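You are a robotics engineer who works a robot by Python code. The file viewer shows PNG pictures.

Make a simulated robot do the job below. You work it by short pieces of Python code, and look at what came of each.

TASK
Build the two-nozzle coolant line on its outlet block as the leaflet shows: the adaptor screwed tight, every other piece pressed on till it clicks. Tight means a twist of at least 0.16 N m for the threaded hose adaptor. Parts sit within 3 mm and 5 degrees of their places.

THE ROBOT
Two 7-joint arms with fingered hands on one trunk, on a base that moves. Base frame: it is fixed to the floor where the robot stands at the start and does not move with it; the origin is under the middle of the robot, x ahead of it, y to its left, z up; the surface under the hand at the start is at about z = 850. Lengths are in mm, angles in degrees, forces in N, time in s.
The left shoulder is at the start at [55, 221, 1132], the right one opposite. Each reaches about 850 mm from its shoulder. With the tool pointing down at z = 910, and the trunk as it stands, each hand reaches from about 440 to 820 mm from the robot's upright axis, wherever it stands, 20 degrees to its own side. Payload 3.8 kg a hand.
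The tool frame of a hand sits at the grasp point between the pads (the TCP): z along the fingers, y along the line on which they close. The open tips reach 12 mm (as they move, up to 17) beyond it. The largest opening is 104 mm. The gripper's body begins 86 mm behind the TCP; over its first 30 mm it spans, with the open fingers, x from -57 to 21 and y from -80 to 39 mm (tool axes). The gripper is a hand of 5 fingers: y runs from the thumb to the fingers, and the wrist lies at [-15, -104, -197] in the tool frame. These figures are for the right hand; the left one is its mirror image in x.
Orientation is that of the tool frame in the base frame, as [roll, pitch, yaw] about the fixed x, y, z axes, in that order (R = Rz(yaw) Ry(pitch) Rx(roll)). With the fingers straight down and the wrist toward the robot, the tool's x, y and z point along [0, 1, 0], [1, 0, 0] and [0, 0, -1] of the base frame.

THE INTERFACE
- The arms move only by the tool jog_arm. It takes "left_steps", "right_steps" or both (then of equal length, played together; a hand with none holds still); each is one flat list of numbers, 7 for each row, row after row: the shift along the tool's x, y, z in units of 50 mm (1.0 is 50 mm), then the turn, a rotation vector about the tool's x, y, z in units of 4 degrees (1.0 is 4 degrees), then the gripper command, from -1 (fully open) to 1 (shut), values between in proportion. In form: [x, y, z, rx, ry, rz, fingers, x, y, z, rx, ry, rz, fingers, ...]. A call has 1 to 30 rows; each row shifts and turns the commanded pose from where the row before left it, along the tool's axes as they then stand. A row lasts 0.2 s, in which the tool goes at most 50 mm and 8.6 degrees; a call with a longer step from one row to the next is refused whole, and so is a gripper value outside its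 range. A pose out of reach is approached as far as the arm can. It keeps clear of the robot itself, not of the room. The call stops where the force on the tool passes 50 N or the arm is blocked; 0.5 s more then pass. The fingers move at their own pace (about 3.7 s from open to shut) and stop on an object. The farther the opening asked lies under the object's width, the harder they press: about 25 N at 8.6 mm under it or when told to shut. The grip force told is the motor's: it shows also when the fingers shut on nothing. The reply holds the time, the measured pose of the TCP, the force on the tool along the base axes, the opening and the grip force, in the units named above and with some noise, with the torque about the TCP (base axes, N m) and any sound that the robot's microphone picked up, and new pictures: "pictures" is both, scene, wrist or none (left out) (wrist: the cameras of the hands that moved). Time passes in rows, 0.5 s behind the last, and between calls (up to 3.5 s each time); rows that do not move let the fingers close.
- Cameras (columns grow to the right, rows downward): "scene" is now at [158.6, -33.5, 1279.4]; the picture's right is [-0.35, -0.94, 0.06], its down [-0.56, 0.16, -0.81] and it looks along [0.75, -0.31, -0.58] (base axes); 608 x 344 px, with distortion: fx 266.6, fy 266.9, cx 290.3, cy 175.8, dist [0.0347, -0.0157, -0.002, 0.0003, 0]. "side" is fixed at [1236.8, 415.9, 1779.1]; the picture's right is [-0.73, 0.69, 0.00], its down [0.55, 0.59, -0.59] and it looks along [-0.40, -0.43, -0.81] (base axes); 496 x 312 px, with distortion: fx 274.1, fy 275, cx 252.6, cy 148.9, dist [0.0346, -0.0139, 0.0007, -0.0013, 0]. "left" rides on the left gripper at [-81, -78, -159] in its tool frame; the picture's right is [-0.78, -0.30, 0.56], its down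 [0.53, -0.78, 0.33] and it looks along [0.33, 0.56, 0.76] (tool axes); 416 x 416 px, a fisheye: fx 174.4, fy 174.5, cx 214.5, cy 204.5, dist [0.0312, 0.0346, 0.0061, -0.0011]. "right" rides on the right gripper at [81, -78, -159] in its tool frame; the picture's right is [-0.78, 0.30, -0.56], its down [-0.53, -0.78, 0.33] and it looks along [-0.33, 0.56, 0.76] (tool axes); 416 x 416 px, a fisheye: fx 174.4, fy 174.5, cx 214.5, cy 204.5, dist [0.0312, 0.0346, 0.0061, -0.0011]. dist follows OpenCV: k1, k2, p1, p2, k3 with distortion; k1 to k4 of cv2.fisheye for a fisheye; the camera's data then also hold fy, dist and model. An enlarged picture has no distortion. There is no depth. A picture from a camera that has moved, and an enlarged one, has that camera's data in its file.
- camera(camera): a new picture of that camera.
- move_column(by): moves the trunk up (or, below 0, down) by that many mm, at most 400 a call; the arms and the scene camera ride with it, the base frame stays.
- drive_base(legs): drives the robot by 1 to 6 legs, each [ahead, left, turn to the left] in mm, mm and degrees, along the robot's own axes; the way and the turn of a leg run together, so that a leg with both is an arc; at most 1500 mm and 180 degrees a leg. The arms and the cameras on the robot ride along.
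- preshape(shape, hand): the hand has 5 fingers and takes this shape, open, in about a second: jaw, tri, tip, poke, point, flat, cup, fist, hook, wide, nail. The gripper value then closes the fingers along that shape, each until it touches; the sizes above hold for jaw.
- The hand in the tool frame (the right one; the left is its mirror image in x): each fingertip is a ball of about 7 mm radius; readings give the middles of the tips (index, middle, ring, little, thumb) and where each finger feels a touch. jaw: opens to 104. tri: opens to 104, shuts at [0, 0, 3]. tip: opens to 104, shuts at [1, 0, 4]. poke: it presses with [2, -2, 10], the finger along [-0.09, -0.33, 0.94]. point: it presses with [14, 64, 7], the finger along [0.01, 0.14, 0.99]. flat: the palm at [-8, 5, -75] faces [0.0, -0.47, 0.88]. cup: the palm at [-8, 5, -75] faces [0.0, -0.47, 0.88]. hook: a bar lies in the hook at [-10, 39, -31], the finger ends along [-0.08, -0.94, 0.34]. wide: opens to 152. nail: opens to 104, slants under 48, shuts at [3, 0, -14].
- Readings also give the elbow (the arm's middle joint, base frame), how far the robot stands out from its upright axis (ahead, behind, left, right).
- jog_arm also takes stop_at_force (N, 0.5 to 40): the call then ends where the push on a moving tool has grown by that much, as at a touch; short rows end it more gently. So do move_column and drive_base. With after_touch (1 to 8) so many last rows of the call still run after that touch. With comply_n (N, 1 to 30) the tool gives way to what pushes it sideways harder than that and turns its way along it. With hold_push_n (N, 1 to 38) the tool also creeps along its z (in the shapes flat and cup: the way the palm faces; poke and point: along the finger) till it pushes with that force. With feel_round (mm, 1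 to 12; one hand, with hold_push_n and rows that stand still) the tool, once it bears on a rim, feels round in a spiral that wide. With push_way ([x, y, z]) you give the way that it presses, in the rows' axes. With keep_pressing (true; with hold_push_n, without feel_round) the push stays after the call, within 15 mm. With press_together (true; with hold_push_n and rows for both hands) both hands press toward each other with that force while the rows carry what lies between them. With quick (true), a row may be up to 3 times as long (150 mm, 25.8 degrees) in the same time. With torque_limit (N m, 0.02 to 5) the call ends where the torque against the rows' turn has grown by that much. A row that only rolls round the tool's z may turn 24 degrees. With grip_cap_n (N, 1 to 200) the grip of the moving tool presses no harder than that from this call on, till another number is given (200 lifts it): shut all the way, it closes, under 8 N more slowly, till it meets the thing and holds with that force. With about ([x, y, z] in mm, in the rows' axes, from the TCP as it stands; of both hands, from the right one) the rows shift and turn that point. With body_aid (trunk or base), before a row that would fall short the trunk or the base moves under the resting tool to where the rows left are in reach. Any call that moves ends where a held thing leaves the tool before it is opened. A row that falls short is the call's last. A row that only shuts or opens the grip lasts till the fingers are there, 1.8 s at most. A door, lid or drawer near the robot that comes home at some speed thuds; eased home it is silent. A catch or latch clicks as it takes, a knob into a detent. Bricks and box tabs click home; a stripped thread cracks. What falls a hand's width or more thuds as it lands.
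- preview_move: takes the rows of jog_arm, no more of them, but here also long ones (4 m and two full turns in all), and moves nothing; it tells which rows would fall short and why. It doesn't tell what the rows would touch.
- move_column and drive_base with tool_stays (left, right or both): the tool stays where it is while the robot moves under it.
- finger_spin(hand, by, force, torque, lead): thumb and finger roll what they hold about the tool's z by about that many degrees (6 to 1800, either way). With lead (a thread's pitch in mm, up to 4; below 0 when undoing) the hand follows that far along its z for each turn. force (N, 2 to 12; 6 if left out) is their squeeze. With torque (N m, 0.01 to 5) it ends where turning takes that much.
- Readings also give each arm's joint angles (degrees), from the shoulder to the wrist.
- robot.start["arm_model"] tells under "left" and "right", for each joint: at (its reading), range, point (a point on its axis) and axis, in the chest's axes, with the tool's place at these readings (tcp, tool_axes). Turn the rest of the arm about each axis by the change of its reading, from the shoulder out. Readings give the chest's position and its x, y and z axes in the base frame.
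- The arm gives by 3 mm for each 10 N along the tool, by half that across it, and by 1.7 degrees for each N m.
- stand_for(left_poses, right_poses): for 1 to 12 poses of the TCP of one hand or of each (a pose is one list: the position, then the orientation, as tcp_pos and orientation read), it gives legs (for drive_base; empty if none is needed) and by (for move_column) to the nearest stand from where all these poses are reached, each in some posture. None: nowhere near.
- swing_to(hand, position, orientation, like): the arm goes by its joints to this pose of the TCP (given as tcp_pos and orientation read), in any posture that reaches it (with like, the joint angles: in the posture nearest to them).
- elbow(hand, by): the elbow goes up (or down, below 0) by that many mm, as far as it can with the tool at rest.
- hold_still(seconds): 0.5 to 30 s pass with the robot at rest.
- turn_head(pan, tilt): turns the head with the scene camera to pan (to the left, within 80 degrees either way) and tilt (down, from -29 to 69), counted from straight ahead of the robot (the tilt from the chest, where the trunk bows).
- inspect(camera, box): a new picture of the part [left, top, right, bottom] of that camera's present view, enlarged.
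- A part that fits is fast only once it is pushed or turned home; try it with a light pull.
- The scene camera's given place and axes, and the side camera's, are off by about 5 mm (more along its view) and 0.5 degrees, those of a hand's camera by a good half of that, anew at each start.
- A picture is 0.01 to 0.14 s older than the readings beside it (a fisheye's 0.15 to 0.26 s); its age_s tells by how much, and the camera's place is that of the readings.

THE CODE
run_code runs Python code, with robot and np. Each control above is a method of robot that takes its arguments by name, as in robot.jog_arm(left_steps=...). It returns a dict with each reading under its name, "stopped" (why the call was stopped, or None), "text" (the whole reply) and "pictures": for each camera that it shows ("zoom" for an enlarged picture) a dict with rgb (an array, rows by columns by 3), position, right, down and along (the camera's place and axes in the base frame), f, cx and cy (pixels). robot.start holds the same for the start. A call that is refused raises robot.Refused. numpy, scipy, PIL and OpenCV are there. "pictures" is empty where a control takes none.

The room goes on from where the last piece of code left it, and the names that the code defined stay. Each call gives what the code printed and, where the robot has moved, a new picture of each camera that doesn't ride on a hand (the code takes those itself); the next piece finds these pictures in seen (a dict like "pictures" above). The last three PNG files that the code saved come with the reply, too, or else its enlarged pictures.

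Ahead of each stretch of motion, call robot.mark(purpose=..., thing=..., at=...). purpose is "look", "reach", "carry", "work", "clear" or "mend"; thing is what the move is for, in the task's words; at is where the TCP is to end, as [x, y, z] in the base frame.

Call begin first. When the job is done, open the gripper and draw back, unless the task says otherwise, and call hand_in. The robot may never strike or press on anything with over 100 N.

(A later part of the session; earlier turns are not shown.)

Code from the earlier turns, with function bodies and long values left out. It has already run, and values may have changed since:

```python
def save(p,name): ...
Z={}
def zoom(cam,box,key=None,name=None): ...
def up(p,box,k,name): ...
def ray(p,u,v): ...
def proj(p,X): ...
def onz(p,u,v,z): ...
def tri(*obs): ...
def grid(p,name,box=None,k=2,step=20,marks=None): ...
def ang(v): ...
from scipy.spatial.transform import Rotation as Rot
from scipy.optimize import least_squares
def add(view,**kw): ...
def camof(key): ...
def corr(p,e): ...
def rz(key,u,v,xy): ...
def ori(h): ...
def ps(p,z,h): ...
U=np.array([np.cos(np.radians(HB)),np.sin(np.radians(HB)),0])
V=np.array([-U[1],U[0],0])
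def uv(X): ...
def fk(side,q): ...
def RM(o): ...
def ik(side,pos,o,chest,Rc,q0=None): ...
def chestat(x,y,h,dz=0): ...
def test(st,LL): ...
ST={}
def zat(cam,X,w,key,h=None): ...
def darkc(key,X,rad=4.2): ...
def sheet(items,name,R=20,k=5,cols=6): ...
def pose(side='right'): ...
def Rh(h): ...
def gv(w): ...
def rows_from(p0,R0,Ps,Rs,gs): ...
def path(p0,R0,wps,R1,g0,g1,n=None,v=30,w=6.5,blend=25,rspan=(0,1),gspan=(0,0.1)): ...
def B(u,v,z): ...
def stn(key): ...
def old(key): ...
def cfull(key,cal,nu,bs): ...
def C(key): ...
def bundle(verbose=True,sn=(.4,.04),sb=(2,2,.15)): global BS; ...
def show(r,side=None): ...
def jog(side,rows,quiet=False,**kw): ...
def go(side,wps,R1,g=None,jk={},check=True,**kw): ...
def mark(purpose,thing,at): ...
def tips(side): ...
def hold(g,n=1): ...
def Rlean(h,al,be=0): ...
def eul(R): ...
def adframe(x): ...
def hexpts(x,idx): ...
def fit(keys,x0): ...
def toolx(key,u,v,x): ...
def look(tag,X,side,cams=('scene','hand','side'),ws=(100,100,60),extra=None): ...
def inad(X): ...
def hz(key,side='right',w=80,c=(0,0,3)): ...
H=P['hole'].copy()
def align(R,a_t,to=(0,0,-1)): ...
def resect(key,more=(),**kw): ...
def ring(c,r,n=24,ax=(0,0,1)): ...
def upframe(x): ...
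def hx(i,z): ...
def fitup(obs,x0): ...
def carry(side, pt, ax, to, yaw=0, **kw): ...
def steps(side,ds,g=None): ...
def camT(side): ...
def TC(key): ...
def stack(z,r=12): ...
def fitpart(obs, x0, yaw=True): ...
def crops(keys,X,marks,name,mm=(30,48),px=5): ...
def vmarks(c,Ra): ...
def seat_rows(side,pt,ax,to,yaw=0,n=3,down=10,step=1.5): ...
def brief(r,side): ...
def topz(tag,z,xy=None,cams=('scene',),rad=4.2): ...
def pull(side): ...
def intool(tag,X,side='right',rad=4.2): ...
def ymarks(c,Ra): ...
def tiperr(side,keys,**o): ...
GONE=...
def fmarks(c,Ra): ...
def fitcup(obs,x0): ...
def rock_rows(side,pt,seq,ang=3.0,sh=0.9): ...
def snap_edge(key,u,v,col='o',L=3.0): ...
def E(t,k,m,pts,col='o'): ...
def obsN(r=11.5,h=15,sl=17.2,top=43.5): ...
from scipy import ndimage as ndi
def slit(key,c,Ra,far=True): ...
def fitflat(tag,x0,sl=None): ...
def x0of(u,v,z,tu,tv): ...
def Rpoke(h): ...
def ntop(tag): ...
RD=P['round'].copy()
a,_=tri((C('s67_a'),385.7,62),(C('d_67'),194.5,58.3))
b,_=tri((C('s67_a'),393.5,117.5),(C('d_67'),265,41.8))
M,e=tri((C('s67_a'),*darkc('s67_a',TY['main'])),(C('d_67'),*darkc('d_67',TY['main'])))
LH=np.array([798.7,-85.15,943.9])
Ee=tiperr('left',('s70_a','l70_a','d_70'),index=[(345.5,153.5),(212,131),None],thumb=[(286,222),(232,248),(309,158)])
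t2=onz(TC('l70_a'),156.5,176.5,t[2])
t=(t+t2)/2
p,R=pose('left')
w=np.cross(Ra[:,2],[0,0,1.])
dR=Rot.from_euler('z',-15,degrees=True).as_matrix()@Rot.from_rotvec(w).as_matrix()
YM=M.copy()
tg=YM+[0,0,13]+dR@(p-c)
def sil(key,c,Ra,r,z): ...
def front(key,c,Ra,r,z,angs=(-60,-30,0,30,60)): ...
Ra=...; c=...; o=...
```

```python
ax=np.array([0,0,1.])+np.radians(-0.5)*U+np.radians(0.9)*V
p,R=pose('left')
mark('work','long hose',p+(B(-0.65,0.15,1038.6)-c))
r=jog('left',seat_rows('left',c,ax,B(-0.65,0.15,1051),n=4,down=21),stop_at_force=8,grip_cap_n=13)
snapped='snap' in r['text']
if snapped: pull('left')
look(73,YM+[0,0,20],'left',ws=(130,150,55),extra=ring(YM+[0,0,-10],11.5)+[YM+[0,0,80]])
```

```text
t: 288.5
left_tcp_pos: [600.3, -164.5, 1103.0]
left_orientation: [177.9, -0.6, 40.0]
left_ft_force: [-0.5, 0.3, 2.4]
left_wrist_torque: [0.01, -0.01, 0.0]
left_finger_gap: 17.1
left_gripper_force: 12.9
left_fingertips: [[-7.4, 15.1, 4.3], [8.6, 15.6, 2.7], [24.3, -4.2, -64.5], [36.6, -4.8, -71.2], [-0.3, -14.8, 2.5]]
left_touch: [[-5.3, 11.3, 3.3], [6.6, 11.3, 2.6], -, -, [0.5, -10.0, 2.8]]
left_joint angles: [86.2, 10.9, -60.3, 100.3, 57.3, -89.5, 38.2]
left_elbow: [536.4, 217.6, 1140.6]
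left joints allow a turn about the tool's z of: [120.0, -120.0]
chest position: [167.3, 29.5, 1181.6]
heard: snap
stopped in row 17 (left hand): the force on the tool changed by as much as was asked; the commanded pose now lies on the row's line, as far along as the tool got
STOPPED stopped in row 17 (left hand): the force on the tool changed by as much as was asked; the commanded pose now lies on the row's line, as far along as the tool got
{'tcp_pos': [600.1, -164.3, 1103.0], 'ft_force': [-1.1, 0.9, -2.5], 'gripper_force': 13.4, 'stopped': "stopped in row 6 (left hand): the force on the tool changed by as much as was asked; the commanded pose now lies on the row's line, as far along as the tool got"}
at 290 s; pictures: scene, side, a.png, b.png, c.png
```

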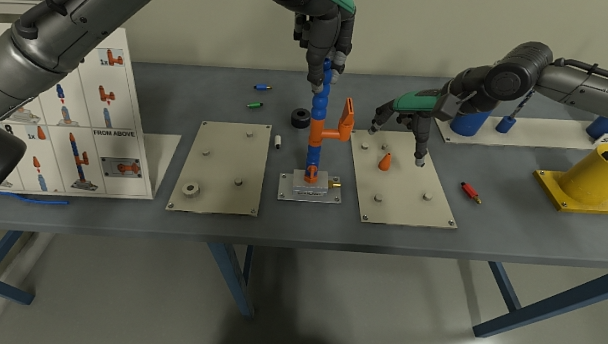

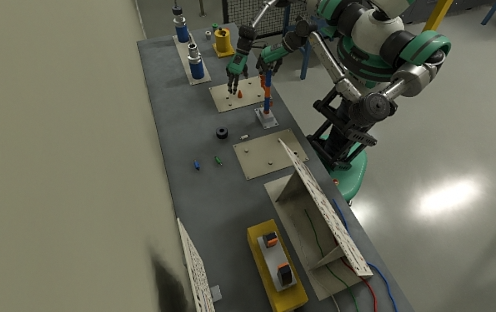

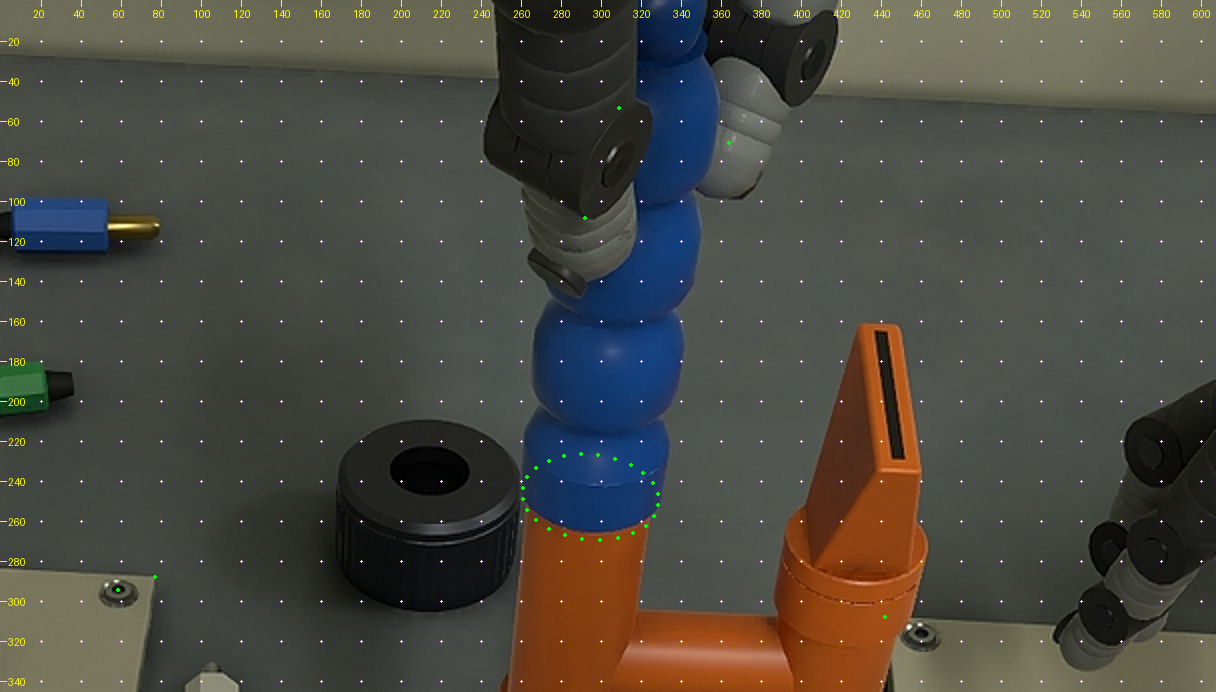

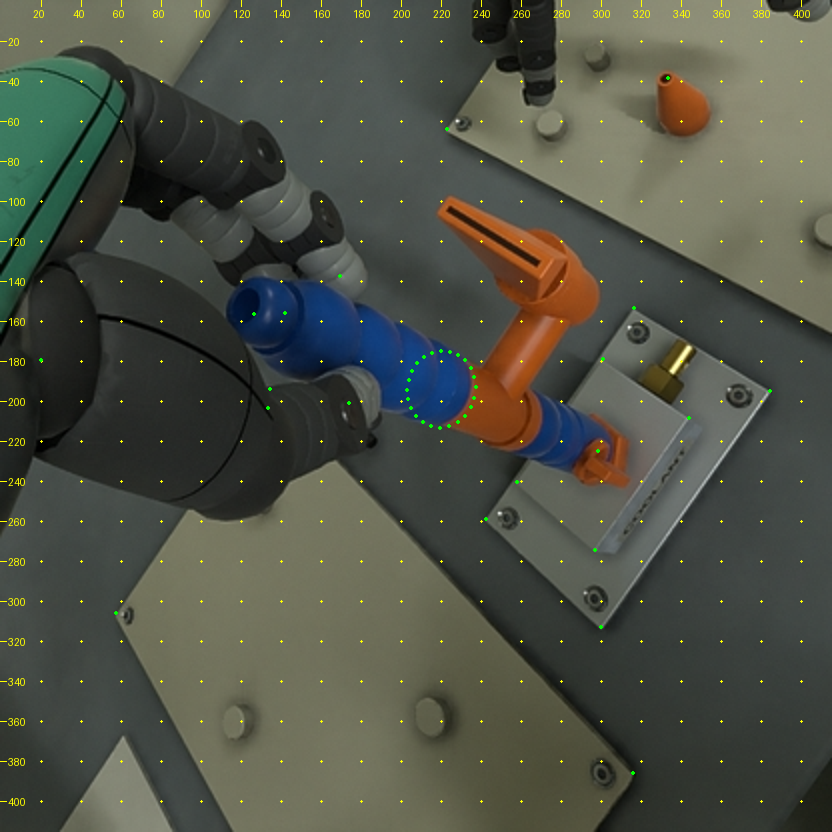

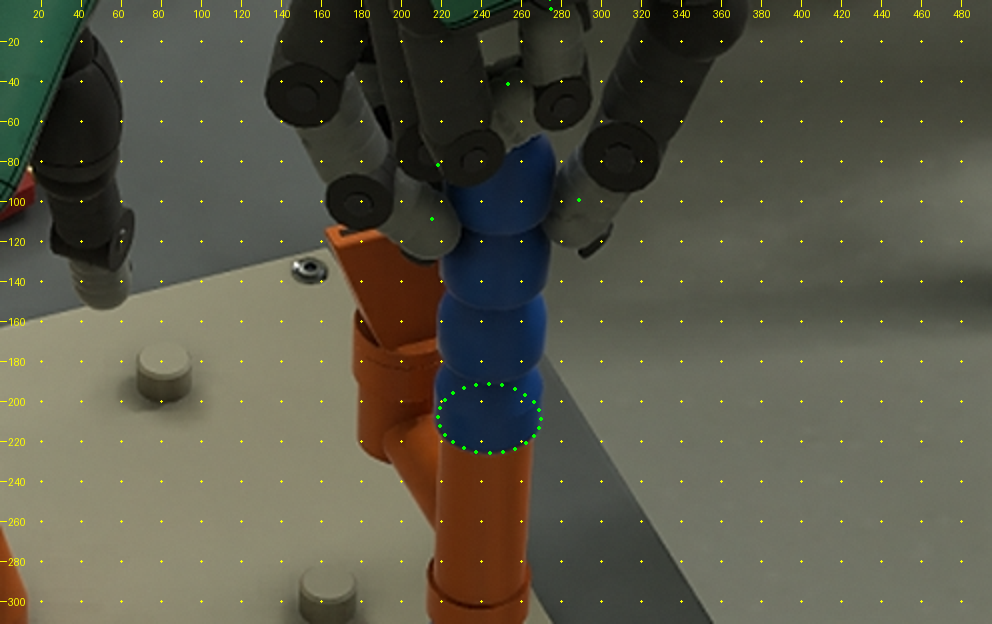

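```python
ST.pop('heard',None)
park=B(-120,215,1165)
mark('clear','long hose',park)
r=jog('left',hold(gv(44),2),quiet=True);print(r['left_finger_gap'],r['left_ft_force'])
p,R=pose('left')
r=go('left',[[p[0],p[1],1185],park],Rh(-50),blend=30,rspan=(.3,.9))
LT=YM+[0,0,81]
zat('scene',LT,100,'s74_t');zat('side',LT,45,'d_74t');c1,c2=darkc('s74_t',LT),darkc('d_74t',LT);print(c1,c2)
if c1 and c2: LT,e=tri((C('s74_t'),*c1),(C('d_74t'),*c2));print('hose top',uv(LT),e)
look(74,RD+[0,0,5],'right',ws=(110,150,55),extra=ring([RD[0],RD[1],853.9],11.6)+ring([RD[0],RD[1],864],11.6))
```

```text
42.4 [-0.4, -0.4, -0.6]
t: 295.8
left_tcp_pos: [575.0, 80.7, 1165.3]
left_orientation: [180.0, -0.1, 40.2]
left_ft_force: [-0.2, 1.4, 1.0]
left_wrist_torque: [0.0, 0.04, 0.0]
left_finger_gap: 42.4
left_gripper_force: 0.1
left_fingertips: [[-8.4, 29.3, 3.8], [9.7, 29.0, 3.6], [25.2, -6.8, -56.6], [37.7, -9.4, -61.8], [0.2, -30.6, 3.1]]
left_joint angles: [83.9, 52.3, -39.5, 125.5, 88.5, -95.5, 28.4]
left_elbow: [475.8, 420.8, 1157.4]
left joints allow a turn about the tool's z of: [170.0, -170.0]
chest position: [167.6, 29.5, 1181.7]
(np.float64(305.98080614203457), np.float64(172.3435700575816)) (np.float64(248.3784860557769), np.float64(157.77290836653387))
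hose top [  -0.87    0.09 1129.2 ] [0.48687898492526127, 0.48687898492546583]
at 296 s; pictures: scene, side, a.png, b.png, c.png
```

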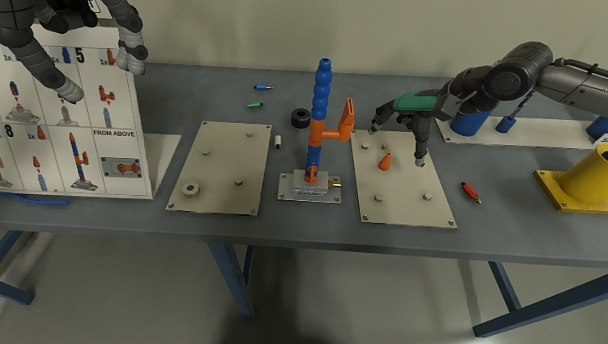

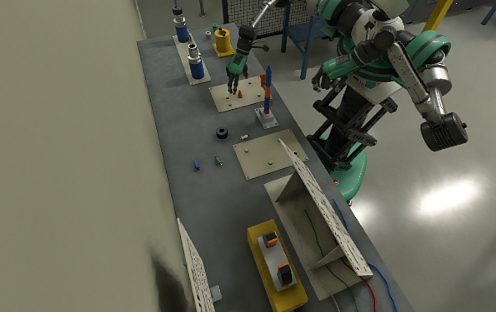

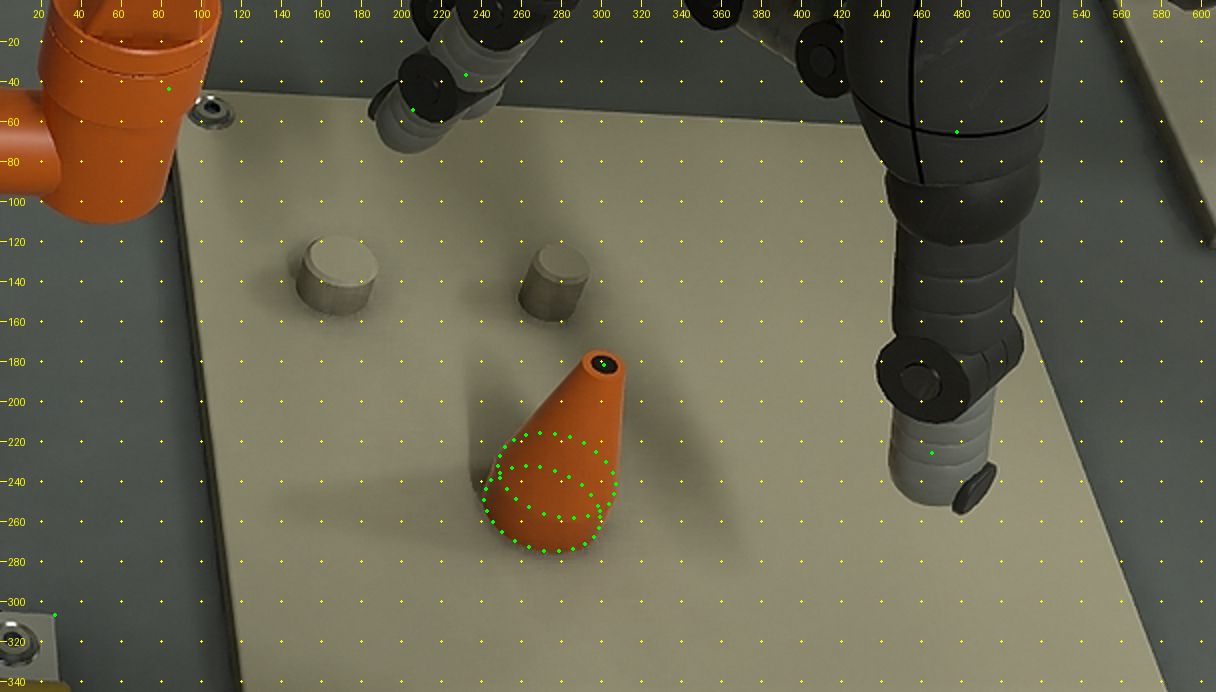

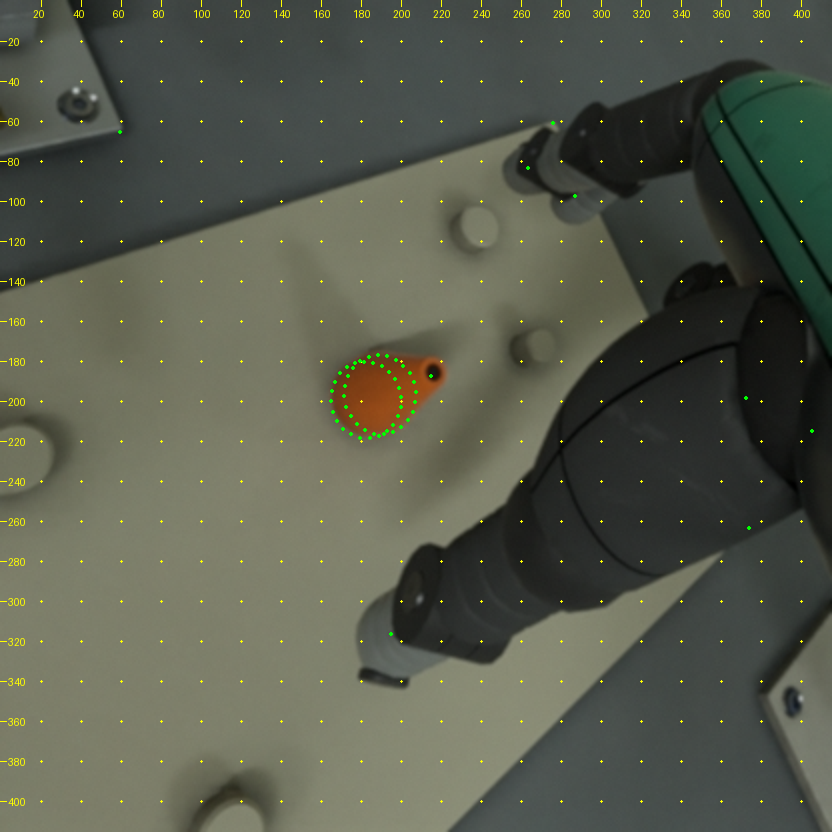

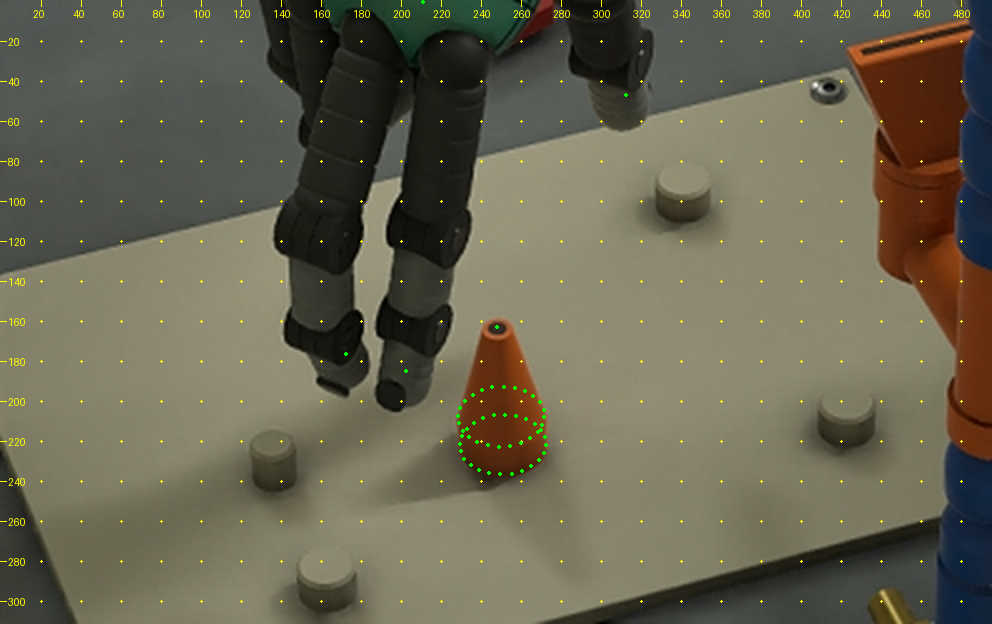

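```python
Ee=tiperr('right',('s74_a','d_74'),index=[(204,59.5),(202,190)],thumb=[(467,230),(310.5,52)])
p,R=pose('right');t=R.T@(RD-p-Ee);t2=onz(TC('r74_a'),216,185.5,t[2]);print(Ee,t,t2)
R1=Rh(15);off=(Ee+(RD-R@t2-p))/2;print(off)
tg=np.array([RD[0],RD[1],869])-off-R1@np.array([0,1.9,0])
mark('reach','round nozzle',tg-[0,0,3])
r=go('right',[tg+[0,0,30],tg],R1,g=gv(36),gspan=(0,.1),n=14,rspan=(0,.5),jk=dict(stop_at_force=4))
look(75,RD+[0,0,-25],'right',ws=(100,100,45),extra=ring([RD[0],RD[1],853.4],11.6)+ring([RD[0],RD[1],863.6],11.6))
```

```text
index [ 0.51  0.03 -3.17] [0.12 0.12]
thumb [ 0.95 -1.54 -3.47] [0.62 0.62]
[ 0.38 -0.98 -3.32] [-0.    4.22 30.66] [-1.26  4.95 30.66]
[-0.14 -0.47 -3.31]
t: 299.8
right_tcp_pos: [601.2, -345.0, 870.3]
right_orientation: [179.8, -0.2, 105.1]
right_ft_force: [-0.6, -0.4, 0.2]
right_wrist_torque: [0.01, 0.01, 0.02]
right_finger_gap: 34.8
right_gripper_force: 0.0
right_fingertips: [[9.3, 24.9, 3.8], [-8.1, 25.5, 4.3], [-24.5, -5.9, -54.9], [-36.4, -8.2, -62.8], [0.8, -26.1, 3.1]]
right_joint angles: [64.5, 78.6, -73.4, 111.0, 72.2, -41.8, 11.2]
right_elbow: [197.7, -485.3, 1142.2]
right joints allow a turn about the tool's z of: [160.0, -170.0]
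chest position: [167.7, 29.5, 1181.6]
at 300 s; pictures: scene, side, a.png, b.png, c.png
```

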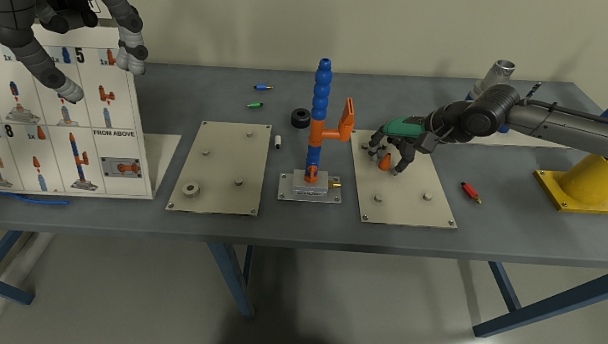

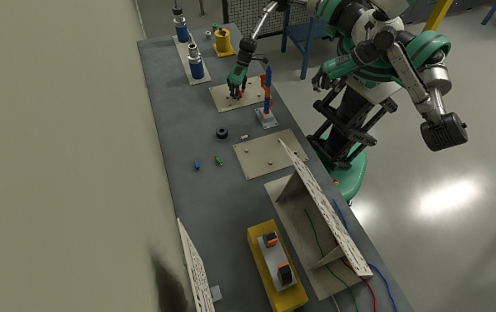

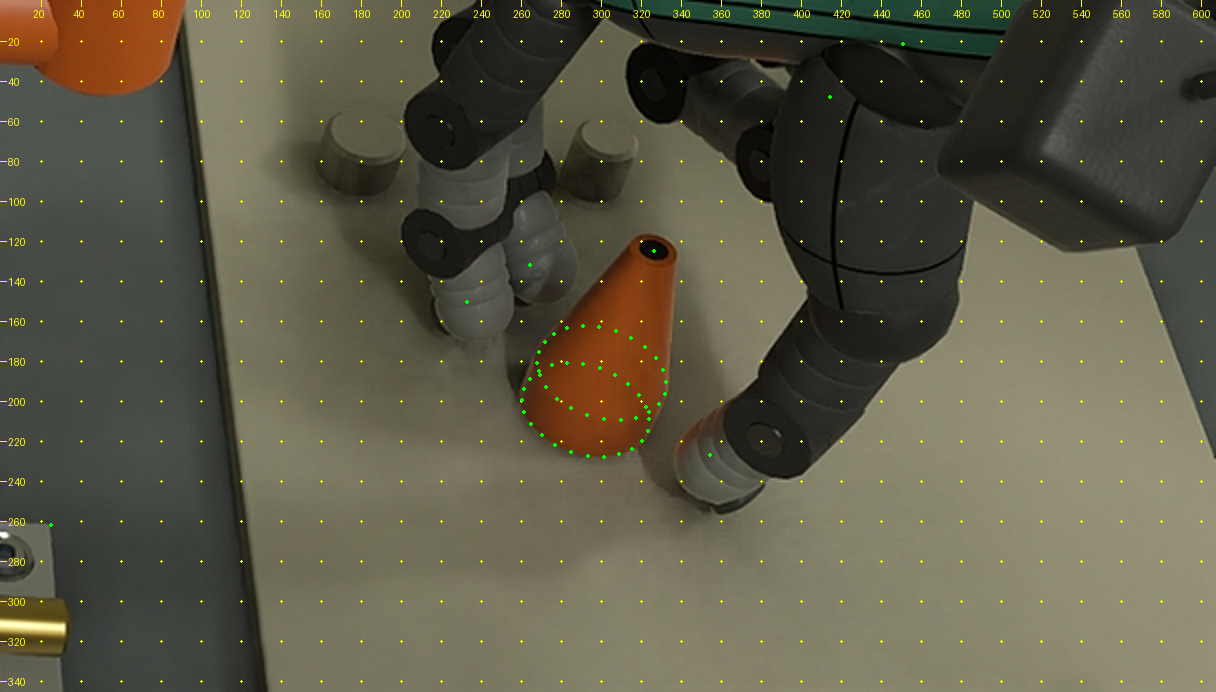

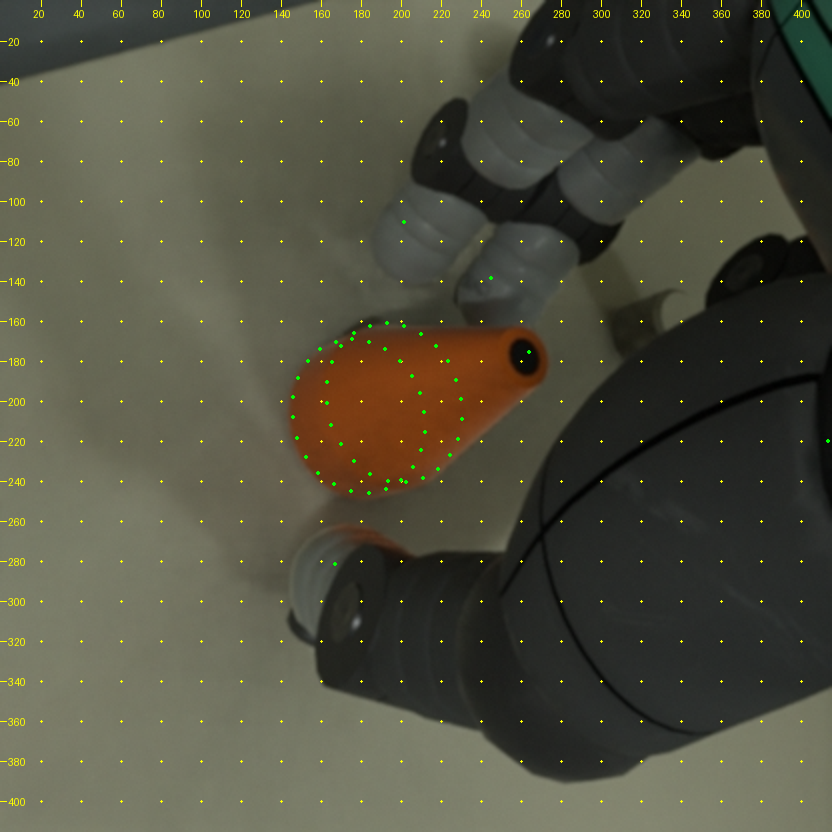

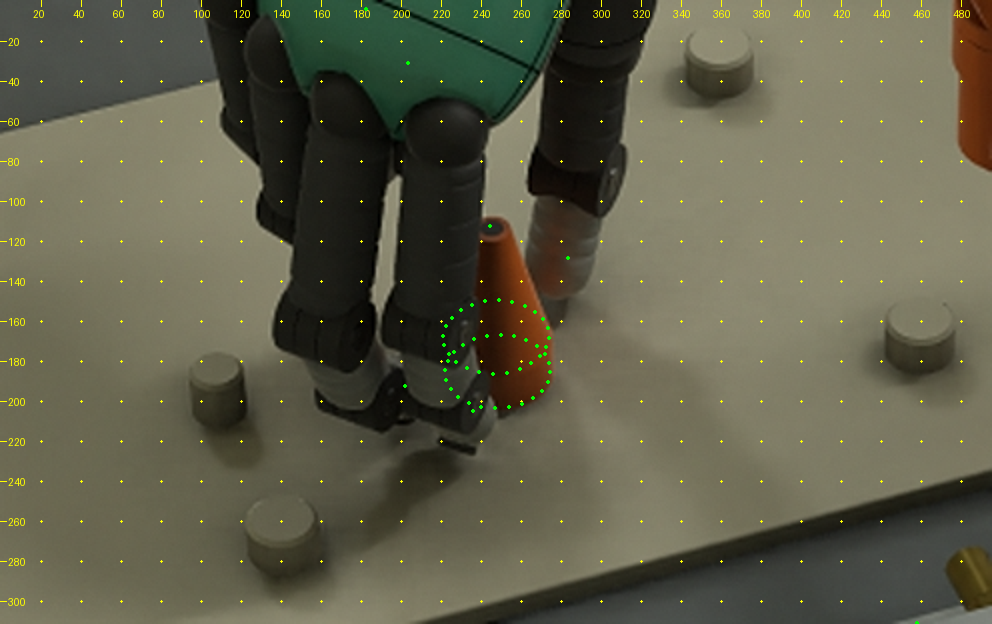

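```python
Ee=tiperr('right',('s75_a','d_75'),index=[(236.5,153),(230,207)],thumb=[(357,231),(278.5,133)])
p,R=pose('right');t=R.T@(RD-p-Ee);t2=onz(TC('r75_a'),261.3,177.3,t[2]);print(Ee,t,t2,'tip heights',tips('right')[[0,1,4],2]+Ee[2]-852.6)
# nozzle in the tool frame from the hand camera alone (top hole + foot ring)
q=TC('r75_a');ed=[snap_edge('r75_a',*x) for x in[(144,203),(149,184),(150,228),(164,242),(182,248)]];T=np.linspace(0,2*np.pi,721)
def f(x):
    r=list(proj(q,x-[0,0,42.1])-[261.3,177.3]);pts=proj(q,x+np.stack([11.7*np.cos(T),11.7*np.sin(T),0*T],1));cc=proj(q,x)
    for e_ in ed: i=np.linalg.norm(pts-e_,axis=1).argmin();r.append(np.linalg.norm(np.array(e_)-cc)-np.linalg.norm(pts[i]-cc))
    return r
s=least_squares(f,[0,2,14.]);print(s.x,s.fun)
print(tri((C('s75_a'),361,255),(C('r75_a'),146,316)))
grid(Z['d_75'],'a.png',box=(180,100,320,250),k=6,step=10);grid(Z['s75_a'],'b.png',box=(200,100,410,275),k=5,step=10)
```

```text
index [ 1.97 -2.52 -2.96] [0.26 0.26]
thumb [ 1.69 -2.34 -3.99] [0.13 0.13]
[ 0.74 -2.94 -3.48] [  2.     0.36 -28.63] [  1.65  -0.39 -28.63] tip heights [10.54  9.98 11.03]
[-1.32  2.13 18.04] [ 0.6   1.13 -0.34 -0.27 -0.2   0.25  0.98]
(array([ 570.54, -355.66,  855.03]), [0.889675240231273, 0.8896752402313937])
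at 300 s; pictures: a.png, b.png
```

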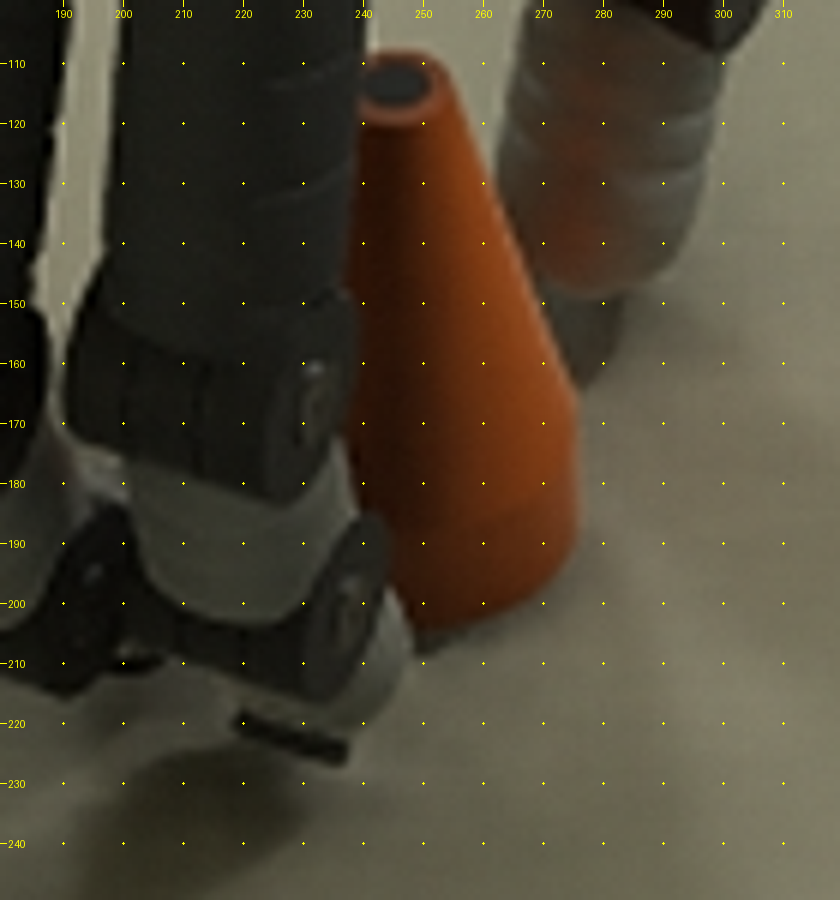

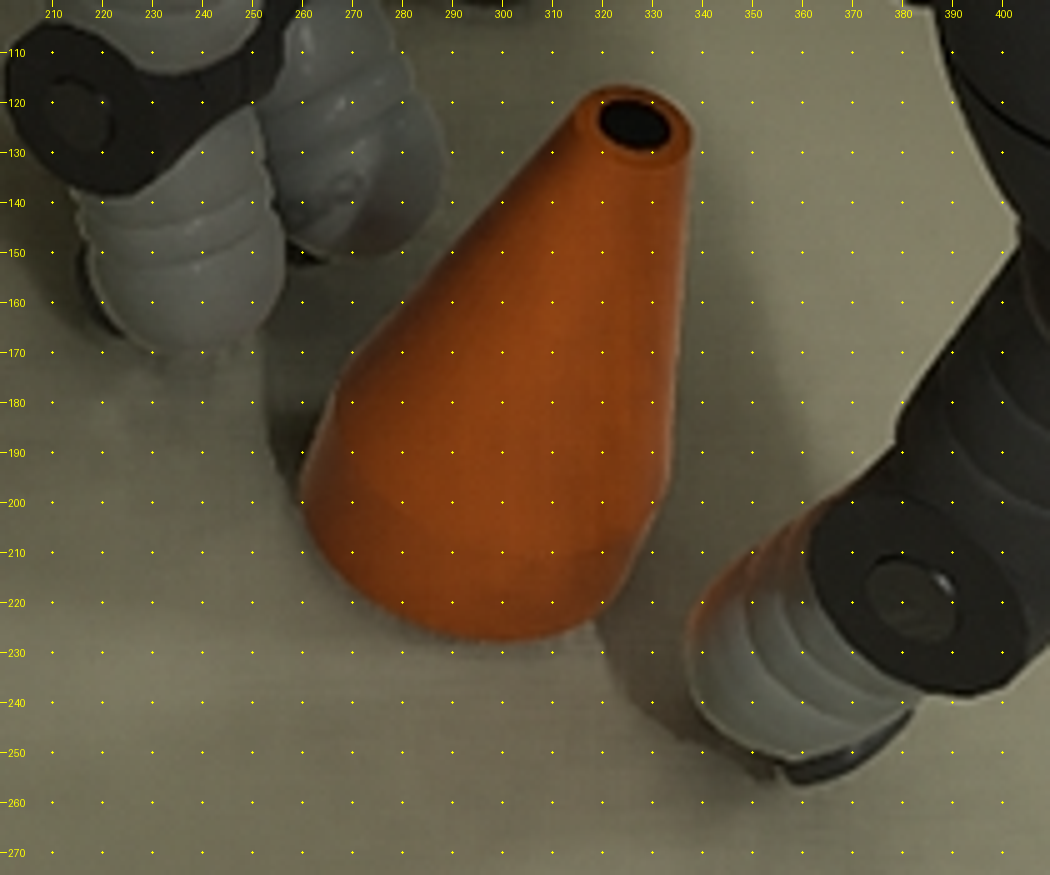

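```python
g=gv(36)
r=jog('right',[1.2/50,-1.4/50,0.3/50,0,0,0,g]+[0,0,0.7/50,0,0,0,g]*4,stop_at_force=2,quiet=True);brief(r,'right');print(r.get('right_touch'))
up=float(np.clip(r['right_ft_force'][2],0,2.5))*0.4
r=jog('right',([0,0,-up/50,0,0,0,g] if up>.4 else [])+hold(gv(6),4),grip_cap_n=9)
look(76,RD+[0,0,-25],'right',ws=(100,100,45))
```

```text
{'tcp_pos': [598.3, -343.4, 868.9], 'ft_force': [0.2, -0.1, 2.0], 'gripper_force': 0.2}
[None, None, None, None, [4.4, -30.4, 12.5]]
t: 302.9
right_tcp_pos: [598.9, -345.0, 869.6]
right_orientation: [179.8, -0.2, 105.1]
right_ft_force: [-0.5, 1.0, -0.2]
right_mean force: [-0.35, 0.34, 0.24]
right_wrist_torque: [0.02, 0.02, -0.01]
right_finger_gap: 19.8
right_gripper_force: 8.4
right_fingertips: [[8.8, 16.2, 4.1], [-9.3, 15.8, 2.8], [-25.0, -7.1, -63.0], [-36.2, -6.9, -68.5], [0.2, -15.7, 1.8]]
right_touch: [[5.8, 12.8, 4.3], [-7.1, 12.1, 3.1], -, -, [0.1, -10.4, 1.7]]
right_joint angles: [64.1, 78.9, -73.5, 111.5, 71.8, -41.4, 11.6]
right_elbow: [193.4, -486.4, 1137.6]
right joints allow a turn about the tool's z of: [160.0, -170.0]
chest position: [167.7, 29.5, 1181.6]
at 303 s; pictures: scene, side, a.png, b.png, c.png
```

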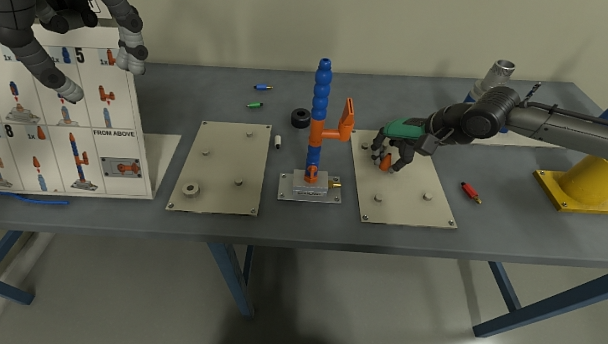

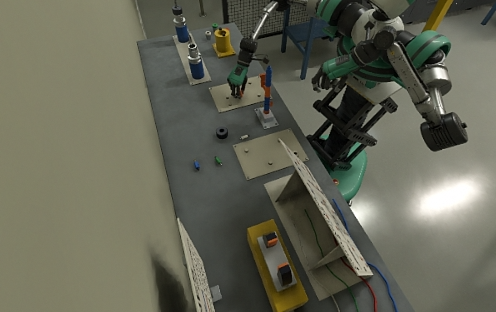

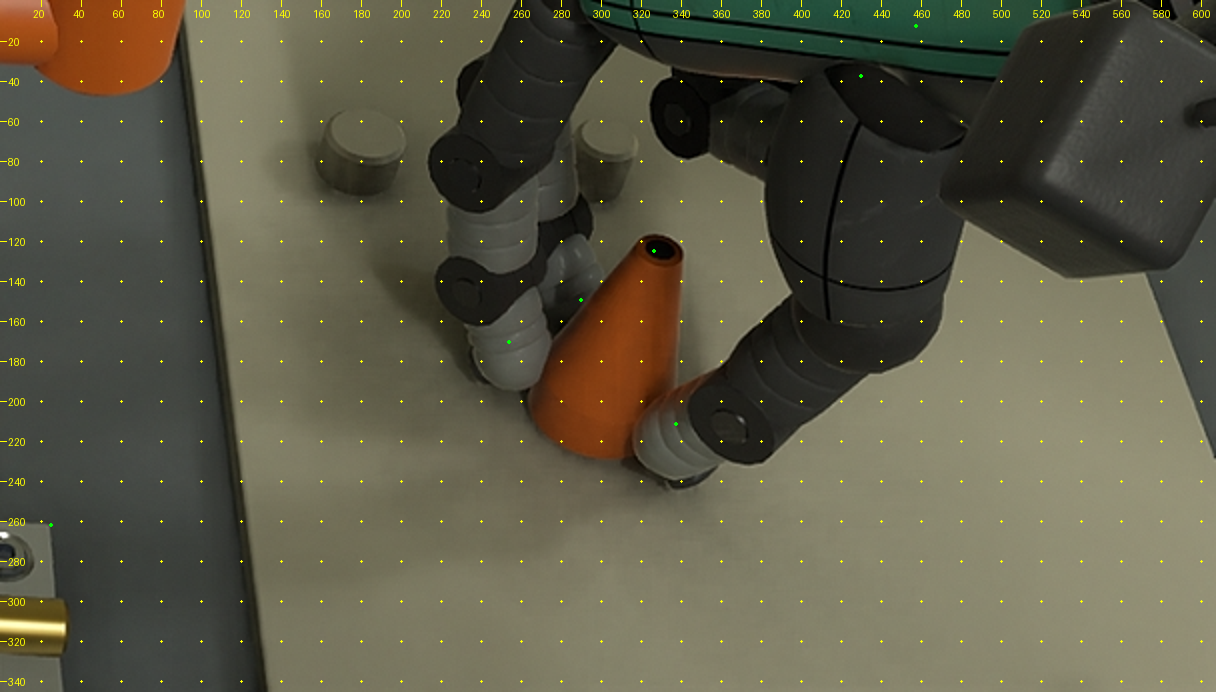

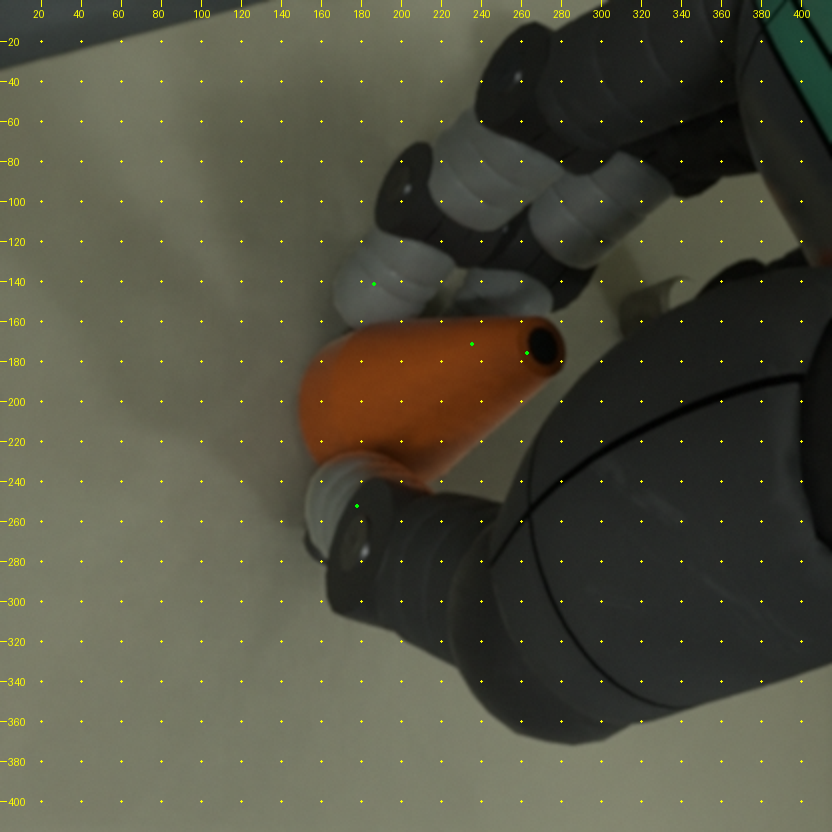

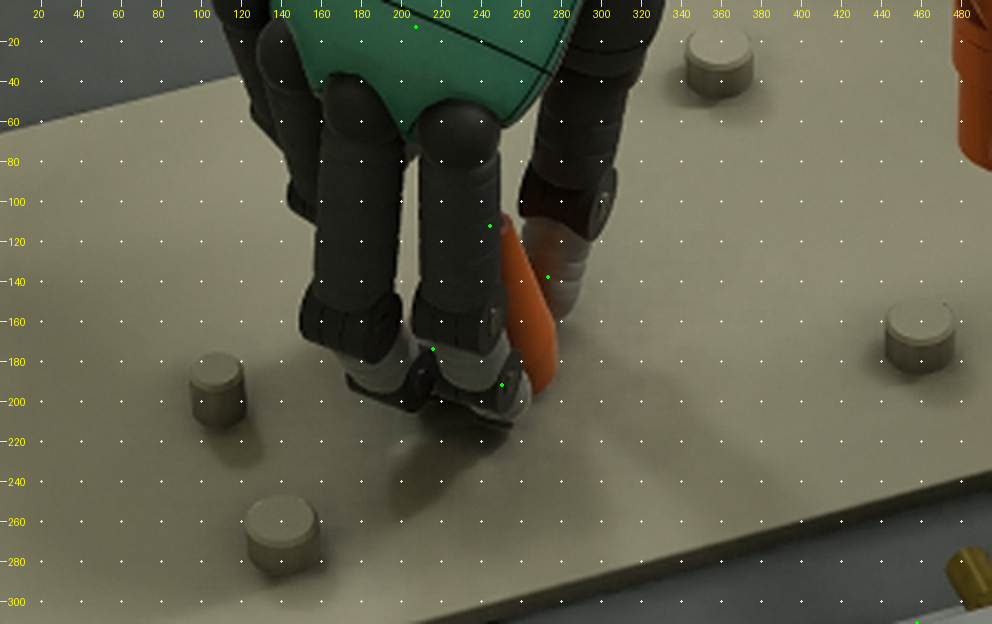

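```python
def topin(key):
    q=TC(key);c=proj(q,np.array([1,1,-29.]));im=Z[key]['rgb'].astype(float);m=(im.max(2)<32);lab,k=ndi.label(m)
    cs=[(np.array(ndi.center_of_mass(lab==j))[::-1],(lab==j).sum()) for j in range(1,k+1) if 60<(lab==j).sum()<500]
    cc=min(cs,key=lambda x:np.linalg.norm(x[0]-c))[0];return cc,onz(q,*cc,-29)
print(topin('r76_a'))
mark('carry','round nozzle',LT+[0,0,4]);p,R=pose('right');GONE.add('round')
r=go('right',[p+[0,0,15]],R,n=5)
look(77,RD+[0,0,-12],'right',ws=(100,100,45),extra=[RD+[0,0,15]]+ring(RD+[0,0,15-42.1],11.6))
print(topin('r77_a'))
p,R=pose('right');R1=Rh(22);tg=LT+[0,0,12+13+2.5]-R1@np.array([0,1.9,0])
print(robot.preview_move(right_steps=path(p,R,[[p[0],p[1],1020],B(28,-85,1178),[tg[0],tg[1],1178],tg],R1,0,0,v=24,blend=40,rspan=(.15,.8)))['text'])
```

```text
(array([271.88, 172.7 ]), array([ -2.87,   3.17, -29.  ]))
t: 304.2
right_tcp_pos: [597.9, -345.1, 884.8]
right_orientation: [179.8, -0.2, 105.1]
right_ft_force: [0.4, 0.5, -1.0]
right_wrist_torque: [0.02, 0.0, -0.05]
right_finger_gap: 19.6
right_gripper_force: 8.6
right_fingertips: [[8.8, 16.2, 4.1], [-9.2, 16.7, 3.9], [-25.3, -5.8, -65.3], [-37.3, -5.9, -70.9], [-0.7, -16.7, 1.5]]
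right_touch: [[6.0, 11.7, 3.5], [-6.7, 11.9, 2.4], -, -, [-1.1, -10.3, 1.6]]
right_joint angles: [65.2, 79.6, -72.3, 112.5, 73.2, -43.4, 11.3]
right_elbow: [194.0, -484.7, 1144.3]
right joints allow a turn about the tool's z of: [160.0, -170.0]
chest position: [167.7, 29.5, 1181.7]
(array([270.2 , 173.45]), array([ -3.32,   3.1 , -29.  ]))
every row is in reach
right fingertips at the last pose, as now bent (base frame): [[613.0, -151.0, 1151.0], [619.0, -167.0, 1151.0], [606.0, -190.0, 1220.0], [609.0, -201.0, 1226.0], [587.0, -172.0, 1153.0]]
at 304 s; pictures: scene, side, a.png, b.png, c.png
```

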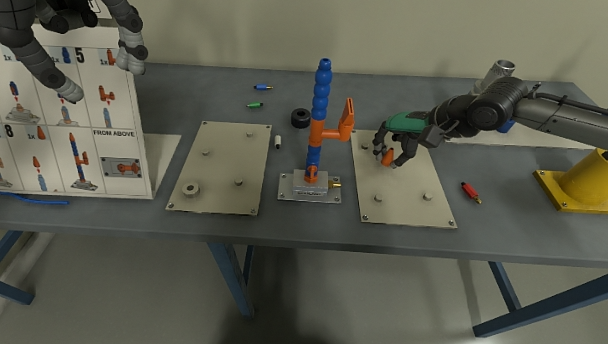

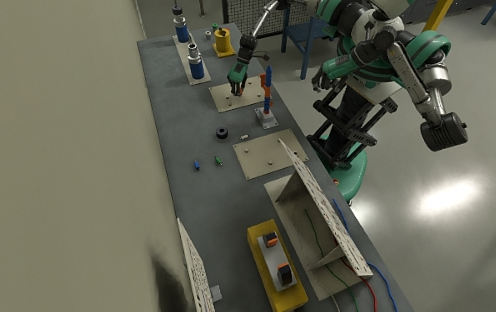

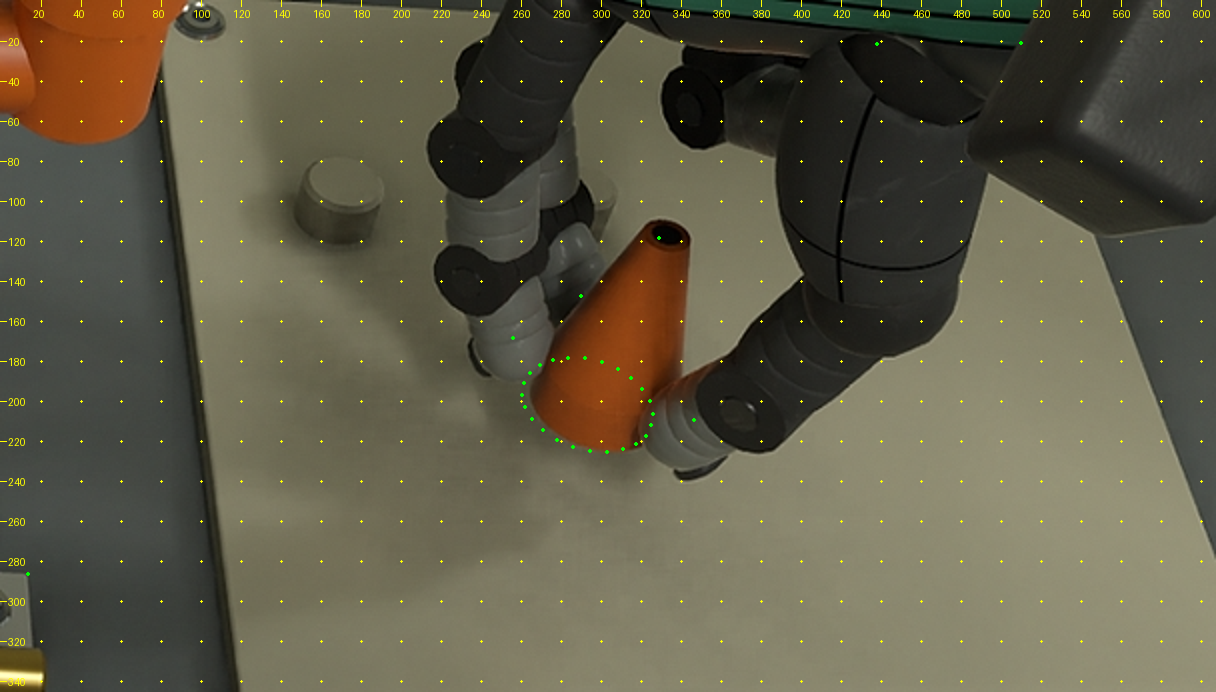

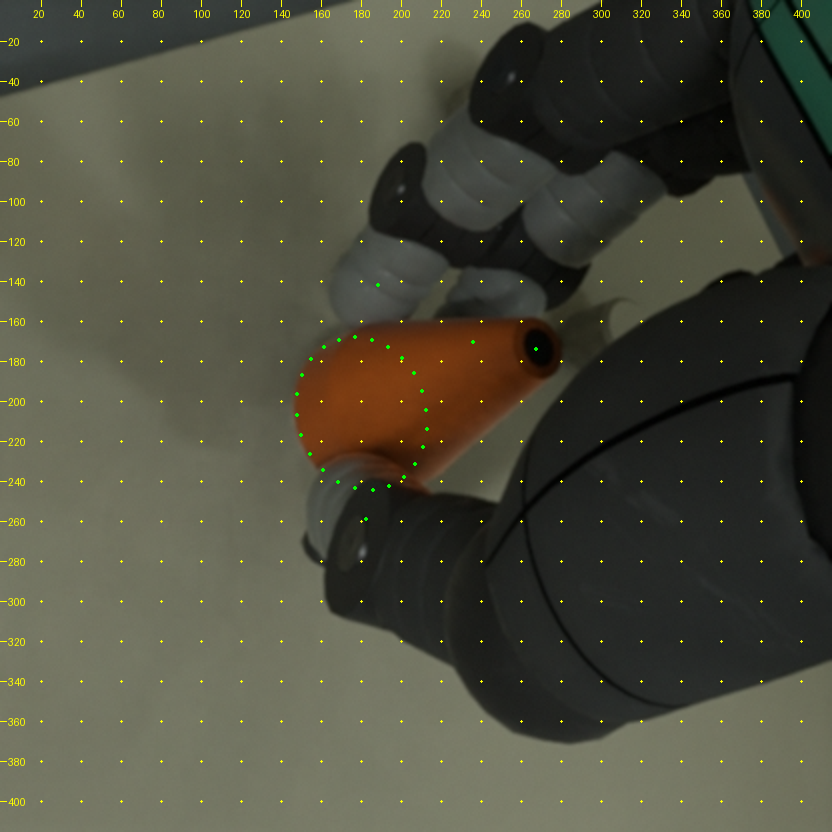

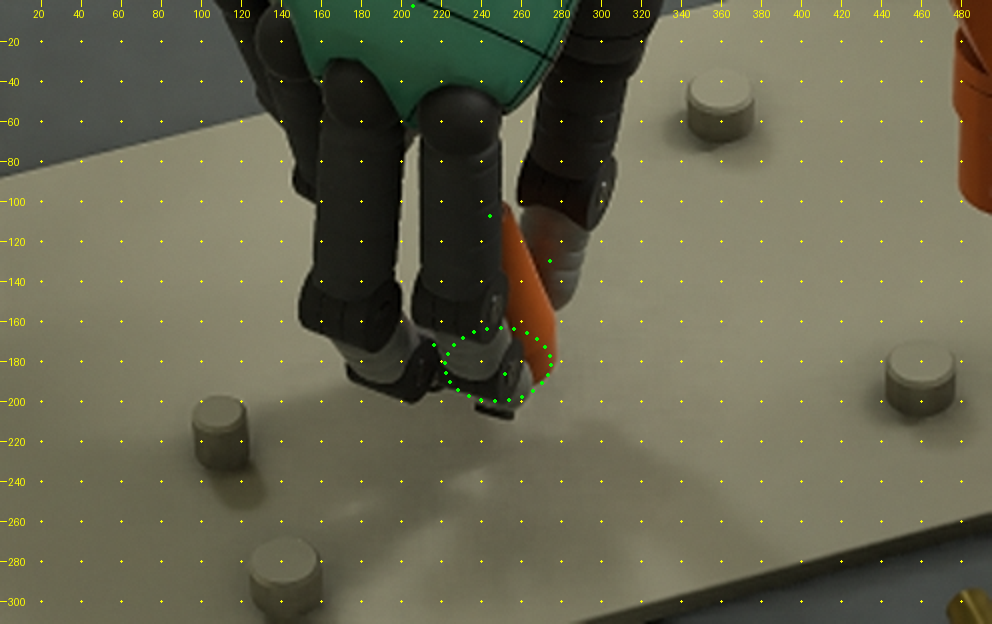

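```python
r=go('right',[[p[0],p[1],1020],B(28,-85,1178),[tg[0],tg[1],1178],tg],R1,v=24,blend=40,rspan=(.15,.8))
look(78,LT+[0,0,22],'right',ws=(140,130,45),extra=ring(LT+[0,0,12],11.6)+[LT+[0,0,54],LT])
zat('left',LT+[0,0,20],70,'l78_a')
```

```text
t: 309.1
right_tcp_pos: [601.6, -164.1, 1156.1]
right_orientation: [180.0, 0.1, 111.7]
right_ft_force: [-0.6, 0.6, -0.3]
right_wrist_torque: [0.02, 0.0, -0.01]
right_finger_gap: 19.7
right_gripper_force: 9.1
right_fingertips: [[8.8, 16.2, 4.1], [-8.8, 15.5, 2.0], [-24.7, -4.2, -64.8], [-37.3, -5.9, -70.9], [0.7, -15.8, 1.3]]
right_touch: [[5.8, 12.0, 4.1], [-7.0, 12.4, 2.5], -, -, [0.0, -9.4, 1.6]]
right_joint angles: [97.4, 52.2, -59.8, 115.0, 84.6, -86.2, 30.5]
right_elbow: [328.7, -442.0, 1196.9]
right joints allow a turn about the tool's z of: [160.0, -130.0]
chest position: [169.1, 29.8, 1179.7]
at 309 s; pictures: scene, side, a.png, b.png, c.png
```

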